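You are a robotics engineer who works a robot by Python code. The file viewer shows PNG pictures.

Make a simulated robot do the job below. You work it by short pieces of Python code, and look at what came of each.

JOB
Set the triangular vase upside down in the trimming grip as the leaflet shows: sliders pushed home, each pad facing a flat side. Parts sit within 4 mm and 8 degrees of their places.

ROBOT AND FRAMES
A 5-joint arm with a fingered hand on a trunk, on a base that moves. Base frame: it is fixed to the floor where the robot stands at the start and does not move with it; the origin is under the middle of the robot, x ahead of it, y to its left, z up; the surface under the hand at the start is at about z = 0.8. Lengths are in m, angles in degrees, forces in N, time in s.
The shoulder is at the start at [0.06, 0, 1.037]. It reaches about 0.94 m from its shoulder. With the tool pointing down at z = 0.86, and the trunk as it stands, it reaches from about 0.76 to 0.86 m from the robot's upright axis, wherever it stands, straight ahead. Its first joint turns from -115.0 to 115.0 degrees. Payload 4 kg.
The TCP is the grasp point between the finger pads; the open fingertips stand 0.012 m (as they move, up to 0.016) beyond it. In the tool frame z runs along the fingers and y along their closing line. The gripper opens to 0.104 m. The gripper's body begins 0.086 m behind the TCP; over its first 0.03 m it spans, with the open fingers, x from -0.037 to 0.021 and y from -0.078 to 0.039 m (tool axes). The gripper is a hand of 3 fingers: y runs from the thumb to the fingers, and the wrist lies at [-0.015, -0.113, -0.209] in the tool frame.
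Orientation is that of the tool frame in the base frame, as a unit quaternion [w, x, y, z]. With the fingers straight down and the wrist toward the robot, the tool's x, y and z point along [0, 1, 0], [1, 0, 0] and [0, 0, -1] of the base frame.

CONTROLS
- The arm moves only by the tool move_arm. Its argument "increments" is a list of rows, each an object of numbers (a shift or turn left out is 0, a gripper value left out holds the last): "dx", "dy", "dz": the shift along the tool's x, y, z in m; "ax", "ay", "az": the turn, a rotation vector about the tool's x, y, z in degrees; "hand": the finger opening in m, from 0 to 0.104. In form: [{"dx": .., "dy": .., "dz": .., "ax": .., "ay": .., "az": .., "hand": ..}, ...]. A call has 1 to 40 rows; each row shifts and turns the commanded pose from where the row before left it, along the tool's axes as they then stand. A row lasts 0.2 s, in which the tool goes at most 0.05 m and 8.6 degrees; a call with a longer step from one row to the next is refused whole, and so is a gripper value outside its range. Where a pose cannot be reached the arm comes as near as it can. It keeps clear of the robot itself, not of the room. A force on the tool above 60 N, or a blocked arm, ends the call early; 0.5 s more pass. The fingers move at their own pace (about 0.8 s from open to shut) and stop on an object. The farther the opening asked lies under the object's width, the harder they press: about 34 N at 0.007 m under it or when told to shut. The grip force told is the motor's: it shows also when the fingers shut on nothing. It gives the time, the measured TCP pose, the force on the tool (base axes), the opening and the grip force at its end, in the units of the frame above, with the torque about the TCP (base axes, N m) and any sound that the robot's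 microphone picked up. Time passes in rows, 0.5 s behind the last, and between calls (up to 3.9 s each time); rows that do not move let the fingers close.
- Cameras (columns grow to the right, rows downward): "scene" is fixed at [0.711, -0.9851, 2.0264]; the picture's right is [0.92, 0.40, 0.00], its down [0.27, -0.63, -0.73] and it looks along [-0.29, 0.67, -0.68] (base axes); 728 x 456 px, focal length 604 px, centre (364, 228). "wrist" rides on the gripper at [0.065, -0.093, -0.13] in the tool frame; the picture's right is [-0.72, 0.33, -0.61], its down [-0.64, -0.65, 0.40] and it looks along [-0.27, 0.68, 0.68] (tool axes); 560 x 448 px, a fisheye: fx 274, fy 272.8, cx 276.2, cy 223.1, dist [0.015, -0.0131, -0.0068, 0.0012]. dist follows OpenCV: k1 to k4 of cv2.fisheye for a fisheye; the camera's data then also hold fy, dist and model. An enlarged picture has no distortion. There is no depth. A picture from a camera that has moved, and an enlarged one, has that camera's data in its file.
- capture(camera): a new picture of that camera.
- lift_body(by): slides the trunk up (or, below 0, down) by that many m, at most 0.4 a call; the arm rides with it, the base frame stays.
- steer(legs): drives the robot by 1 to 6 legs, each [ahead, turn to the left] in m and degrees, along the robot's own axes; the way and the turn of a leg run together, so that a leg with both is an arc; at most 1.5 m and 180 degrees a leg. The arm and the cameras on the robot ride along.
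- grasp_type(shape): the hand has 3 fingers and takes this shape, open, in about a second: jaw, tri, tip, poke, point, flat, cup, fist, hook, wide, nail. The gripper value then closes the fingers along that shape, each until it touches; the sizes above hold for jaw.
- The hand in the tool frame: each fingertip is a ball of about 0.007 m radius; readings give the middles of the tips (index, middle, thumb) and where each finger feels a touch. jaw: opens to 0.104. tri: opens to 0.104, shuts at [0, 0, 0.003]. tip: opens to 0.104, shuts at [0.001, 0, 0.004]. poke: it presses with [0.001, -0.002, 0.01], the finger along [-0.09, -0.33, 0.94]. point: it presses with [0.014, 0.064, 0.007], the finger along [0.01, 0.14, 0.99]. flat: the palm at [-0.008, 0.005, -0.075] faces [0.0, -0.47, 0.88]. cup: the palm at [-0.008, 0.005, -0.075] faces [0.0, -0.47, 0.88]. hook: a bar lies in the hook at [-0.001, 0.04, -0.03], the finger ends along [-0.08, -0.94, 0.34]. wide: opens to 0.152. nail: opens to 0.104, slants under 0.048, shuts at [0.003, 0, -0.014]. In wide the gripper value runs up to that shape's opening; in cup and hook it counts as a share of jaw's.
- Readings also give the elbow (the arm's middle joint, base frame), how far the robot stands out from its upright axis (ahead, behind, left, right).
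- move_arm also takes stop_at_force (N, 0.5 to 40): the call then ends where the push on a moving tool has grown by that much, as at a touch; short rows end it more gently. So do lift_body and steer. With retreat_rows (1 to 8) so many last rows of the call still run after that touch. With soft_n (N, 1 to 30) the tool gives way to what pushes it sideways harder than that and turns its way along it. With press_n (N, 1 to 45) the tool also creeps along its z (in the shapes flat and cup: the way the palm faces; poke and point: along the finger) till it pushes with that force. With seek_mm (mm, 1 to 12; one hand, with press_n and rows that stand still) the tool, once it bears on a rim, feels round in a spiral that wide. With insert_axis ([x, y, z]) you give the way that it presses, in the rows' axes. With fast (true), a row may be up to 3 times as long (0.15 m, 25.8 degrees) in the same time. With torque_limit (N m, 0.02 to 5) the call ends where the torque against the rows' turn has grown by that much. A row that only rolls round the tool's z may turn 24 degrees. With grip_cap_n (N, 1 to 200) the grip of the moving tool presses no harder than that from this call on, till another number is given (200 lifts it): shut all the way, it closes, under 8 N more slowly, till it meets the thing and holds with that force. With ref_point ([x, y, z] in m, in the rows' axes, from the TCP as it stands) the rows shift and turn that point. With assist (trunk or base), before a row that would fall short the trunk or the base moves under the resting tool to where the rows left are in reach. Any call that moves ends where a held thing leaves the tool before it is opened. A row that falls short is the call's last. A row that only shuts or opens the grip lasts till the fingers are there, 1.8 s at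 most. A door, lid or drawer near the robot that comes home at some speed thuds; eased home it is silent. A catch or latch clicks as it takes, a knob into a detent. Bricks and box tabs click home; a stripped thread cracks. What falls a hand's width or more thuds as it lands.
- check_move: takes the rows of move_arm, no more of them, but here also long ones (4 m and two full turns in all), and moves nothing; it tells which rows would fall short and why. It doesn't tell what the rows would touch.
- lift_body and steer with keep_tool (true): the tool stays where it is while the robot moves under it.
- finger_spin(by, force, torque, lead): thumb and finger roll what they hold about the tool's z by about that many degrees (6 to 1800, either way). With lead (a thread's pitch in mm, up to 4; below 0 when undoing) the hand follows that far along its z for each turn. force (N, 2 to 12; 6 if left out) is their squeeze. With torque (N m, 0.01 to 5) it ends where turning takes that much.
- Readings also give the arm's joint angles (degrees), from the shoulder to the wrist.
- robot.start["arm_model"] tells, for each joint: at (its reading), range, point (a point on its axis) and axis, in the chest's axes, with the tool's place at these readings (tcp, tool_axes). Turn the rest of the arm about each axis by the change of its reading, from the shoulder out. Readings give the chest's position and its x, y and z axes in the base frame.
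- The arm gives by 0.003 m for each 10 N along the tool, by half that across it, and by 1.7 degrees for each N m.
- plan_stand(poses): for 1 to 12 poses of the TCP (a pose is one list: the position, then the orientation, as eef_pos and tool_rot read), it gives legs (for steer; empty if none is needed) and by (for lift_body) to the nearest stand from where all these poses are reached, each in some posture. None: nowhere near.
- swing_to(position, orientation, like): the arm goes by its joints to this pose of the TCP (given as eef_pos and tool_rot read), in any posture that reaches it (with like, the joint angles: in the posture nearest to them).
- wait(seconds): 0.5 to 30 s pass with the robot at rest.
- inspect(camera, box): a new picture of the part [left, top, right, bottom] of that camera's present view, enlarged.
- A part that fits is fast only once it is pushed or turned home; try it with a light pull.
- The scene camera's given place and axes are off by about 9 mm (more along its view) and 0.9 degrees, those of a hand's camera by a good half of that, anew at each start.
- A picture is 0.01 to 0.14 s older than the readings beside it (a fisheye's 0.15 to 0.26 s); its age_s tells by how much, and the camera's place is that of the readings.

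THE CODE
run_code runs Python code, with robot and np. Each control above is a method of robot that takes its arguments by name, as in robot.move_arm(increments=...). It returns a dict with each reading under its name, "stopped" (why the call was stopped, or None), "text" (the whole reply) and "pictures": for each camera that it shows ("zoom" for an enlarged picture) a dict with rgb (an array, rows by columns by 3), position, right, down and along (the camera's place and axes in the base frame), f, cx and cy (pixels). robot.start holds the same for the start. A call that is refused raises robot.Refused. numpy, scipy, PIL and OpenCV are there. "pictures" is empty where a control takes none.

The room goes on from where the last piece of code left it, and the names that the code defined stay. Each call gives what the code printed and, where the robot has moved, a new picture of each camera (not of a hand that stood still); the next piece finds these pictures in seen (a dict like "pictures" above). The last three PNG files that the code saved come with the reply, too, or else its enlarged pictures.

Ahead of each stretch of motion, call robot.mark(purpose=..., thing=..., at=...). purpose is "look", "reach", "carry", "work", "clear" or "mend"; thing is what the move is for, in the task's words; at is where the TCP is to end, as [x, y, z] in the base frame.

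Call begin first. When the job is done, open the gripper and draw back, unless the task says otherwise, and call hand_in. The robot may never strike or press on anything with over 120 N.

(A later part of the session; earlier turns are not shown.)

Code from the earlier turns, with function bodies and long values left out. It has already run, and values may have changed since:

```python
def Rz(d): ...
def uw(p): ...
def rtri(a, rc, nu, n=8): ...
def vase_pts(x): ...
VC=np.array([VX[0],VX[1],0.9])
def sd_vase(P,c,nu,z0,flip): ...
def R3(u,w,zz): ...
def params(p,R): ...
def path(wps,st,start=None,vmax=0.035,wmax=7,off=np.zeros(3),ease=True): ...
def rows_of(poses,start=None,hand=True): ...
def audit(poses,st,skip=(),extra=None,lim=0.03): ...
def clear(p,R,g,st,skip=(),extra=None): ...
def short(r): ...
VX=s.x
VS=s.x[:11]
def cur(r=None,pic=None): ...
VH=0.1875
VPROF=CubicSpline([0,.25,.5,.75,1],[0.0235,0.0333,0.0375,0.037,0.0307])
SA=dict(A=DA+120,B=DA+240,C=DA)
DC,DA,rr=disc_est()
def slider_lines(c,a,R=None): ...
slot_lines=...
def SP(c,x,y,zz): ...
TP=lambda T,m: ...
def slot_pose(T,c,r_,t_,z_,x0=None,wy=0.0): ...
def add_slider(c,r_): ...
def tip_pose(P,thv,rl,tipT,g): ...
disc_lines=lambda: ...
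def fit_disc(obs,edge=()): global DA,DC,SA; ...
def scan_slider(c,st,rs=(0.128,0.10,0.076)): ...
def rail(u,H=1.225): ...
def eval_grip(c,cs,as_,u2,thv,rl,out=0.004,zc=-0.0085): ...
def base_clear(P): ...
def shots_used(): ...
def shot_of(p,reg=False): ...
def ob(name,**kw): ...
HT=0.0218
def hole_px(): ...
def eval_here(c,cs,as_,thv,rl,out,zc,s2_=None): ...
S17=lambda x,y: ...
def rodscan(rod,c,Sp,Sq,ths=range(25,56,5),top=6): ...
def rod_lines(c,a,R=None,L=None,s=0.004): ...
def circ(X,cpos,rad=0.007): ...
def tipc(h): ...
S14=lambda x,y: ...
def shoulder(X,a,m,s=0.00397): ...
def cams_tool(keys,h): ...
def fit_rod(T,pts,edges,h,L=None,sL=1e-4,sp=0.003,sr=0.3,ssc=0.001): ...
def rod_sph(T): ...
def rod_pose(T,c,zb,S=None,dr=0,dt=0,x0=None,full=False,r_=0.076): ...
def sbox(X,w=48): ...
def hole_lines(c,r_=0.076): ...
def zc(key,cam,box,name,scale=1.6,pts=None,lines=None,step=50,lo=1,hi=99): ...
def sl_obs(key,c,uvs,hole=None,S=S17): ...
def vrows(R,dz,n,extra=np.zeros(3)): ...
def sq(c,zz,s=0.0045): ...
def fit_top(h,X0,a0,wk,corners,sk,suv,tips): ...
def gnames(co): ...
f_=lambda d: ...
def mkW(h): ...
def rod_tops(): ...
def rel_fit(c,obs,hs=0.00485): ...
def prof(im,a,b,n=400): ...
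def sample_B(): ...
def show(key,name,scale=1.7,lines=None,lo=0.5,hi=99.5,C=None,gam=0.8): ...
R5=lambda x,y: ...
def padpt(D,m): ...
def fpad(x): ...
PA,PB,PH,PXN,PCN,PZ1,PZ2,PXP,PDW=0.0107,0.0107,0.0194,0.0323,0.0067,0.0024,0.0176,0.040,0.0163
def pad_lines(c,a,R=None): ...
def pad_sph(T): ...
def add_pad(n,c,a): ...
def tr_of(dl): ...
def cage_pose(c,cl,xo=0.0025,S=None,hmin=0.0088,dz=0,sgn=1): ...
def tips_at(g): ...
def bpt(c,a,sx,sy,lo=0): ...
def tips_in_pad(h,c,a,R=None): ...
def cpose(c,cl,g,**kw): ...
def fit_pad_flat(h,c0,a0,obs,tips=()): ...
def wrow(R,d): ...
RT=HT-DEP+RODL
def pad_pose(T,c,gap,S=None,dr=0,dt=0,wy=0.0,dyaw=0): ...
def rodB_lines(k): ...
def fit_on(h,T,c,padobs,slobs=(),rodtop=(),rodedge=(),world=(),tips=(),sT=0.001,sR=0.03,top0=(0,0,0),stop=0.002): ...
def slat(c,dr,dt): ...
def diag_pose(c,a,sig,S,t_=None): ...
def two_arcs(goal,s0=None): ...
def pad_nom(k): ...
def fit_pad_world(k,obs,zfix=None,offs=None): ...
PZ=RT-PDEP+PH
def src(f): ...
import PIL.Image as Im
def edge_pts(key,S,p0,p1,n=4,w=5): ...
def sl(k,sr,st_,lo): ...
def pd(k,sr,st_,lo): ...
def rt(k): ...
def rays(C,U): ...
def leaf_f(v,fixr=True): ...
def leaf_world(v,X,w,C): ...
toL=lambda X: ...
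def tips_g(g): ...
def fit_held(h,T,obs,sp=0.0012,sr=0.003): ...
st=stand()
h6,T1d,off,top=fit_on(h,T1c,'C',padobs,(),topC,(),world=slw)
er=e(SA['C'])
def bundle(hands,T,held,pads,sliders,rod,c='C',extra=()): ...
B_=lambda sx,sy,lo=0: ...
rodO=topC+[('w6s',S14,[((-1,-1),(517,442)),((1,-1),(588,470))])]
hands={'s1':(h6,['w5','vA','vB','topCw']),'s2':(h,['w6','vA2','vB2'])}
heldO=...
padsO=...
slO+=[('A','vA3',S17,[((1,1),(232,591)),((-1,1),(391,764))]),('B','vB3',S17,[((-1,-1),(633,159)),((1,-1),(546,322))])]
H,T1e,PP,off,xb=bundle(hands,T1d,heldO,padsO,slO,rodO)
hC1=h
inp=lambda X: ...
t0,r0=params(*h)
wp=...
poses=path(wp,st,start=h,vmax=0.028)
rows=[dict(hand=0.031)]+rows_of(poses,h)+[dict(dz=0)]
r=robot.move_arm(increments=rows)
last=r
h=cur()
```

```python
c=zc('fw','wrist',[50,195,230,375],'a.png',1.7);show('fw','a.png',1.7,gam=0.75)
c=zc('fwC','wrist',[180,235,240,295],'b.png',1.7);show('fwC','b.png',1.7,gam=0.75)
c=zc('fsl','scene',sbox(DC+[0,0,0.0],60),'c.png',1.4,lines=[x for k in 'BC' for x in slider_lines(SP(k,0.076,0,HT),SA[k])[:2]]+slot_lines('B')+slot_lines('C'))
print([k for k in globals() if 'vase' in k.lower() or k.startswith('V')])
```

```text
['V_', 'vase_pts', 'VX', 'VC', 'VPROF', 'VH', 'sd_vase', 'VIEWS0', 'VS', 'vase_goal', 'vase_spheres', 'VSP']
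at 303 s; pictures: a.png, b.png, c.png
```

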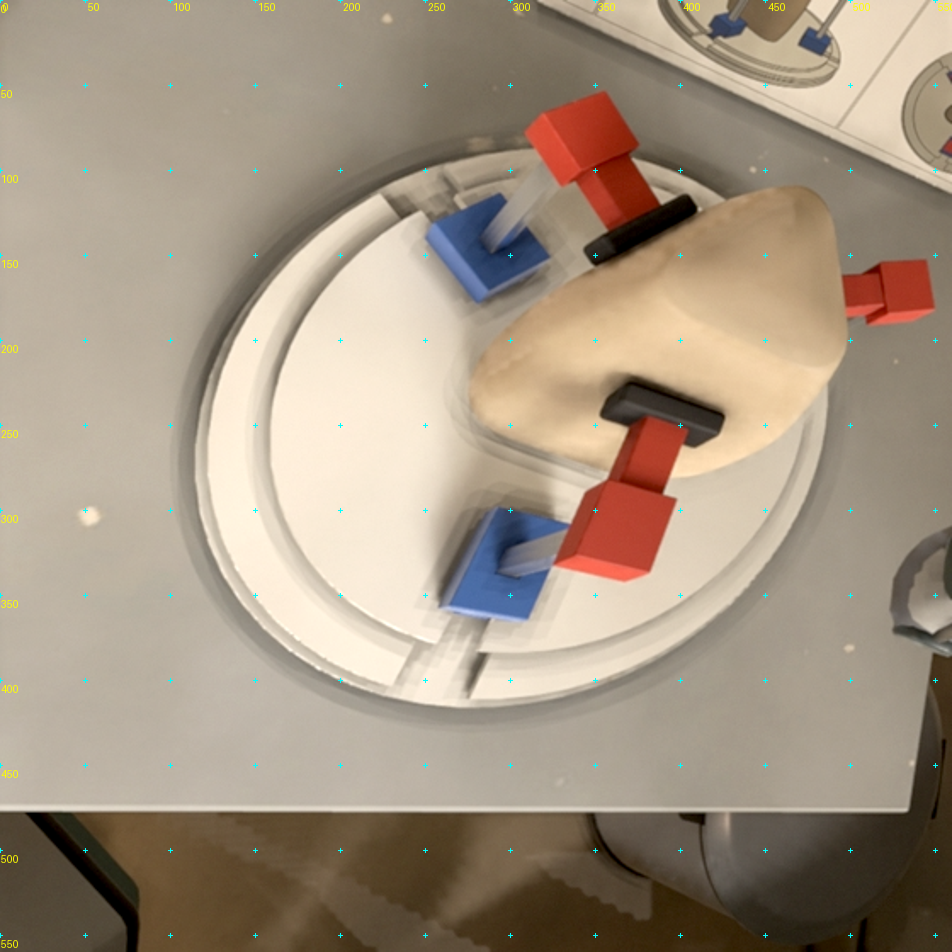

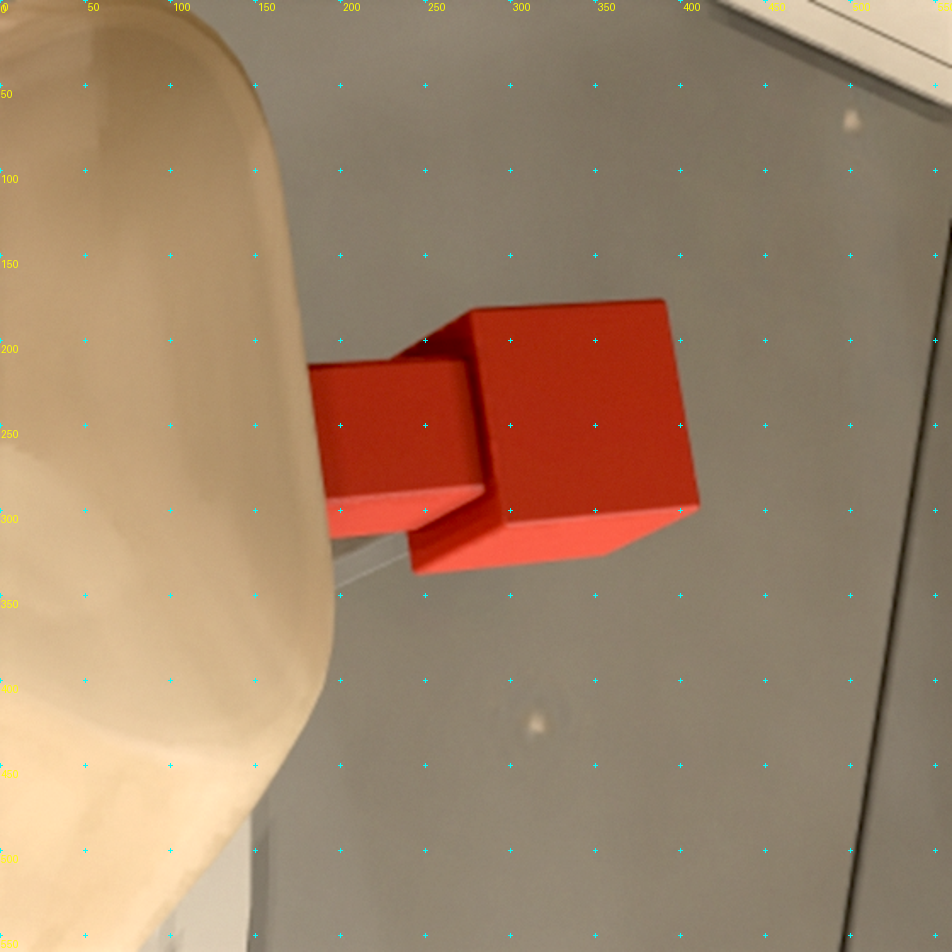

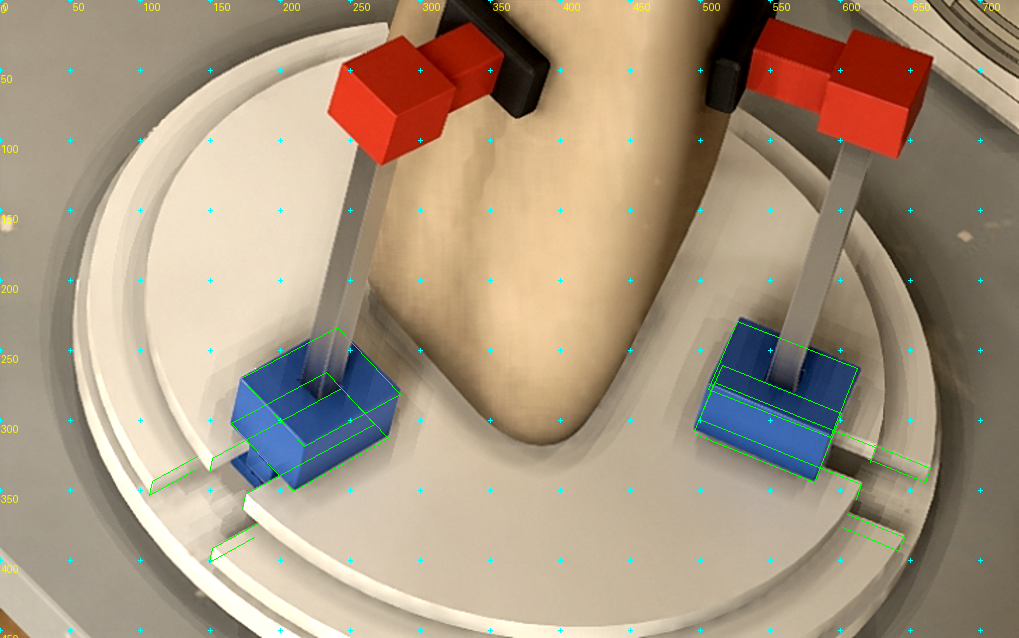

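```python
padsF=padsO+[('C','fwC',S17,[(B_(1,-1),(473,310)),(B_(-1,-1),(665,298)),(B_(-1,1),(701,506)),(B_(1,1),(505,524)),(B_(1,1,1),(413,575)),(B_(-1,1,1),(604,556))]),
('C','fCs',S14,[(B_(1,-1),(584,199)),(B_(-1,-1),(784,269)),(B_(-1,1),(722,402)),(B_(1,1),(521,331)),(B_(1,1,1),(493,455)),(B_(-1,1,1),(692,525)),(('p',1,1,1),(209,393)),(('p',-1,1,1),(279,416)),(('p',-1,-1,0),(403,95))]),
('A','fw',S17,[(B_(-1,-1),(544,110)),(B_(-1,1),(605,91)),(B_(1,1),(639,148)),(B_(1,-1),(579,171)),(B_(-1,-1,1),(526,132)),(B_(1,-1,1),(561,186))]),
('B','fw',S17,[(B_(1,1),(610,480)),(B_(1,-1),(677,499)),(B_(-1,-1),(650,573)),(B_(-1,1),(580,555)),(B_(-1,1,1),(554,566)),(B_(-1,-1,1),(623,583))])]
slF=slO+[('A','fw',S17,[((1,1),(437,224)),((1,-1),(502,193)),((-1,-1),(550,257)),((-1,1),(487,289))]),('B','fw',S17,[((-1,-1),(499,507)),((1,1),(529,617)),((1,-1),(454,605))]),
('C','fsl',S14,[((-1,1),(740,317)),((1,1),(860,367)),((1,-1),(833,434)),((-1,-1),(712,381))]),('B','fsl',S14,[((1,-1),(241,379)),((1,1),(305,446)),((-1,1),(401,392))])]
handsF=dict(hands);handsF['s4']=(h,['fw','fwC'])
_=bundle(handsF,T1d,heldO,padsF,slF,rodO)
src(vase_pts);print(VH,VPROF);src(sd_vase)
```

```text
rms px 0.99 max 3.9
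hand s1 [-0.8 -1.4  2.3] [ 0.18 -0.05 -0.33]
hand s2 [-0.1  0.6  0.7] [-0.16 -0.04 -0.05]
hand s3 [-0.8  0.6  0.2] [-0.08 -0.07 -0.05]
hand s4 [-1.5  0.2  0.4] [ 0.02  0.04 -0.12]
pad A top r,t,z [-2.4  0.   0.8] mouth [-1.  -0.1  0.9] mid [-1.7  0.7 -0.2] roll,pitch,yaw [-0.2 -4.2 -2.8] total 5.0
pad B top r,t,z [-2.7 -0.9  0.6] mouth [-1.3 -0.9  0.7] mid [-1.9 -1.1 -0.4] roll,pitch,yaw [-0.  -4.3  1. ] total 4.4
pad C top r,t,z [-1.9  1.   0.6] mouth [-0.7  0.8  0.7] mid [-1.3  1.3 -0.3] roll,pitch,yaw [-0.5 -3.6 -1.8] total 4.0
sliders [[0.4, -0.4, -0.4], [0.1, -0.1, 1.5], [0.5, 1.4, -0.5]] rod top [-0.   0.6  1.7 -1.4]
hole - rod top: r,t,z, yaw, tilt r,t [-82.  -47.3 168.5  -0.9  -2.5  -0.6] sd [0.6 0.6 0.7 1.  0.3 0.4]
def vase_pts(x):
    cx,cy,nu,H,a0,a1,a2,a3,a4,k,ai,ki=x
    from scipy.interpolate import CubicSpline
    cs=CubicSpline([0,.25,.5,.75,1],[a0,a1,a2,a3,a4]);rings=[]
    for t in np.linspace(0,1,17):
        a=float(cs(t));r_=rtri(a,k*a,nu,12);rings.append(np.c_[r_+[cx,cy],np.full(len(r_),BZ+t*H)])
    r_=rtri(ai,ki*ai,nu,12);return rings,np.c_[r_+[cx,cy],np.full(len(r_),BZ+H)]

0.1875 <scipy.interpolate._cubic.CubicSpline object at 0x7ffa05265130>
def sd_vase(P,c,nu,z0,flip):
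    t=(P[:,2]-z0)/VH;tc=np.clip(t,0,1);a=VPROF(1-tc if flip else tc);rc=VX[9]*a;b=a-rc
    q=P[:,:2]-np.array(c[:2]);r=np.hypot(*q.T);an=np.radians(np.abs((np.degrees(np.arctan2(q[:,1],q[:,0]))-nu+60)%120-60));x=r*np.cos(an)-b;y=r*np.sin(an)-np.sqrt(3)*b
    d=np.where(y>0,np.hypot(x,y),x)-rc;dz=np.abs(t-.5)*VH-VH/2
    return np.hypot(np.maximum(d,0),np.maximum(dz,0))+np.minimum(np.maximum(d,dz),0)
at 303 s; pictures: none, as the robot has not moved
```

```python
print(VC if not callable(VC) else None, VS if not callable(VS) else None)
z0=1.018-VH
rings=[]
for t in (0,0.25,0.5,0.75,1):
    a=float(VPROF(1-t));r_=rtri(a,VX[9]*a,SA['A'],12);q=np.c_[r_+DC[:2],np.full(len(r_),z0+t*VH)];rings.append(np.vstack([q,q[:1]]))
print(z0,DC[2])
c=zc('fv','scene',sbox(DC+[0,0,0.09],75),'a.png',1.4,lines=rings)
show('fw','b.png',1.7,lines=rings,gam=0.75)
Im.fromarray(robot.capture(camera='scene')['pictures']['scene']['rgb']).resize((1456,912)).save('c.png')
```

```text
[0.2935 0.2108 0.9   ] [0.1907 0.0221 0.0328 0.0374 0.037  0.0307 0.4916 0.5422 0.5422 0.0265 0.5596]
0.8305 0.8307
at 303 s; pictures: a.png, b.png, c.png
```

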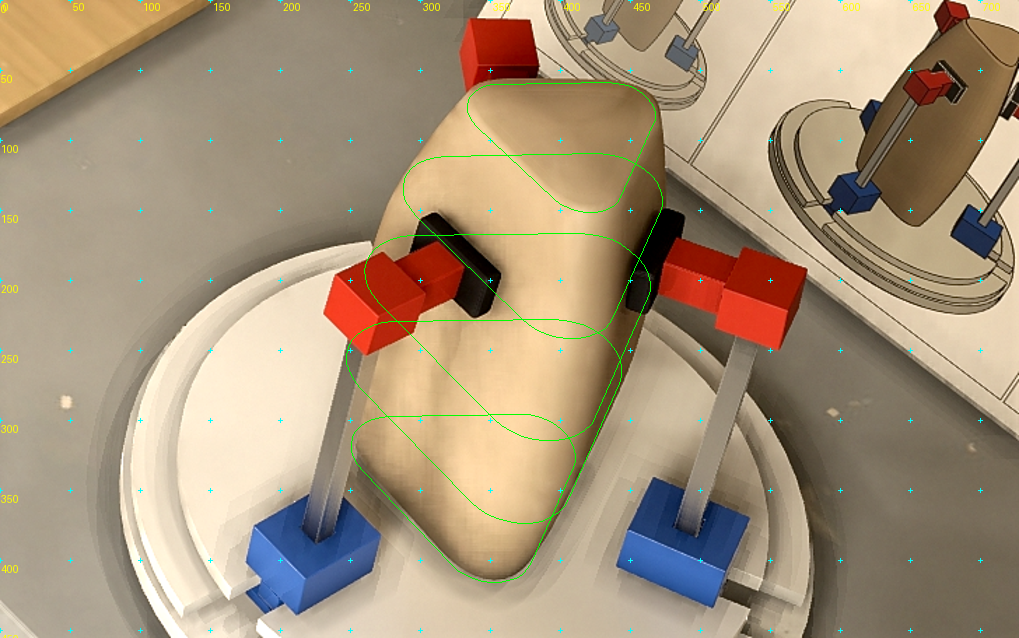

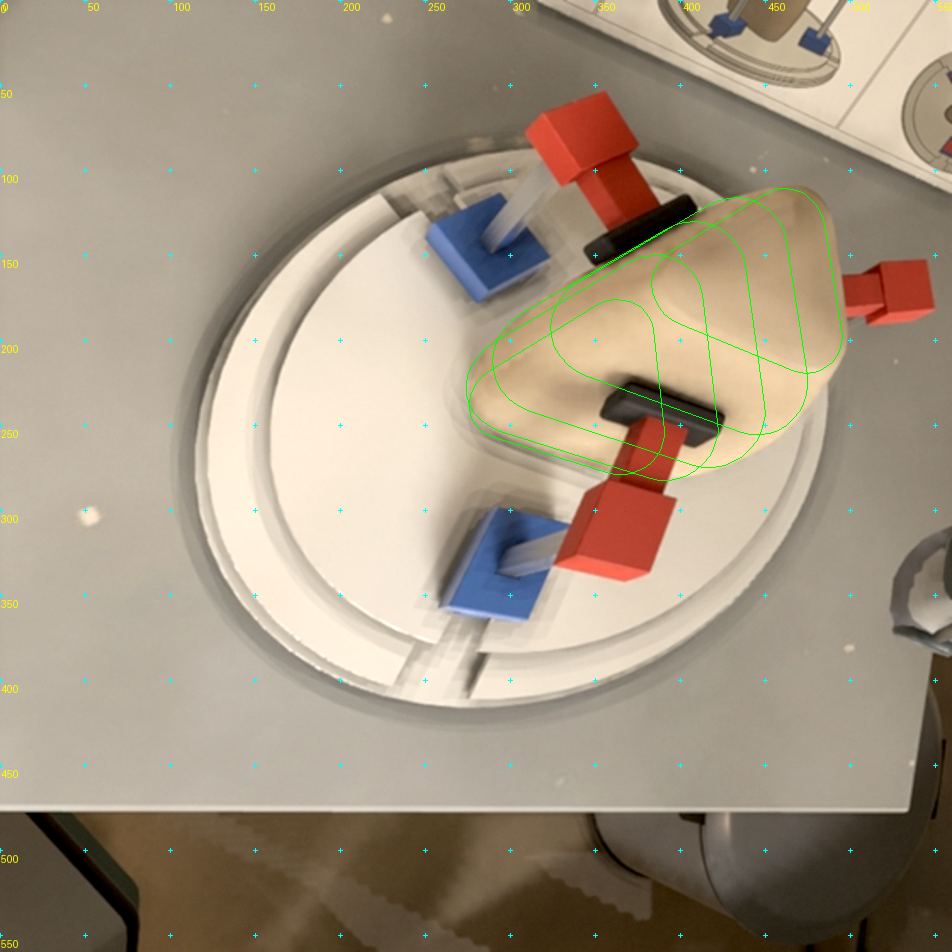

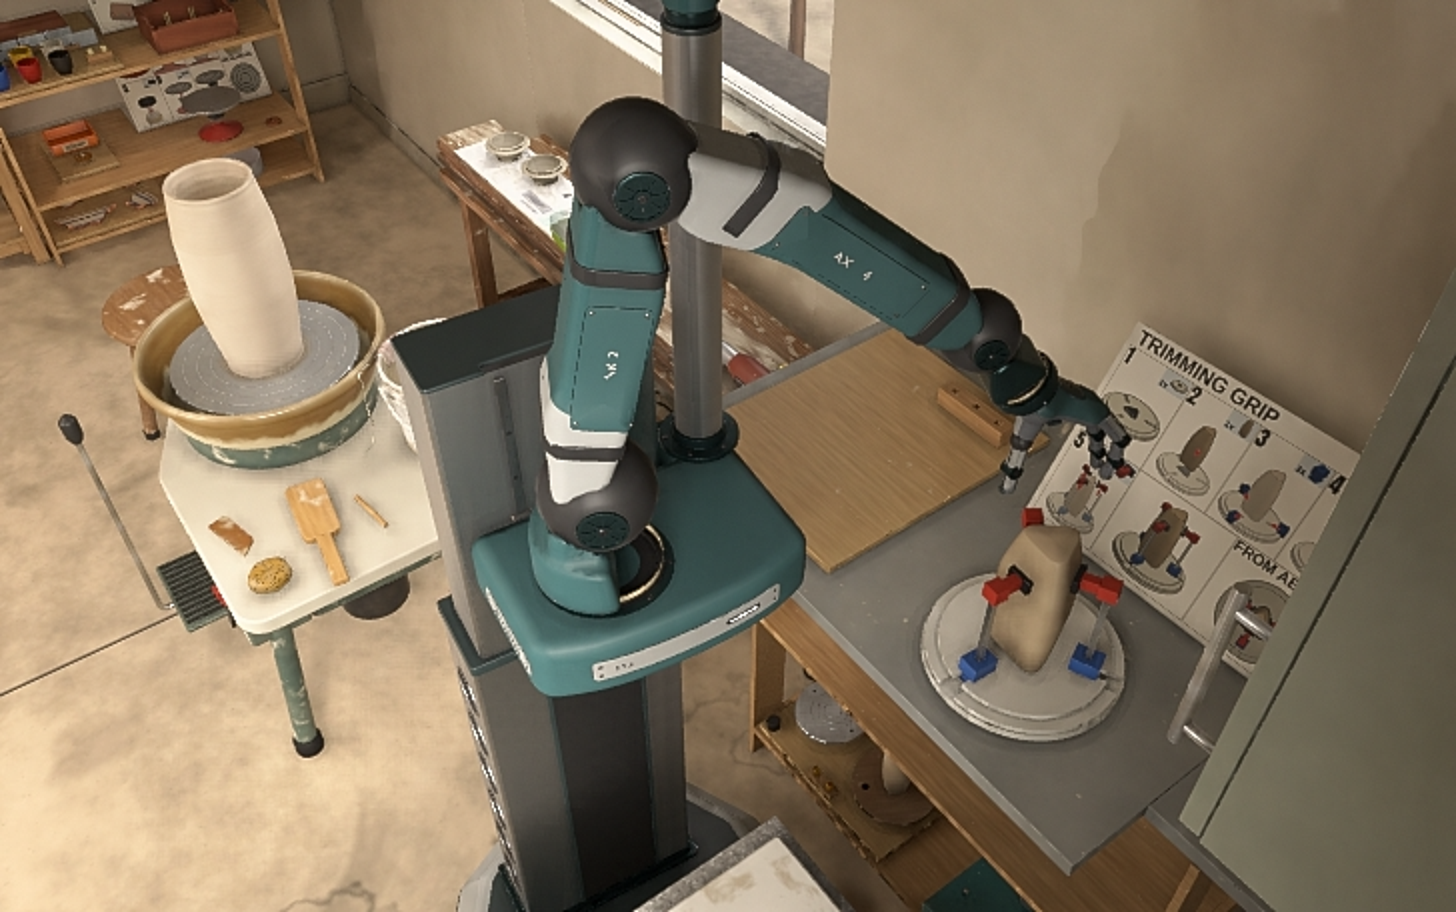

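Request:
hand_in()

```text
Handed in.
```

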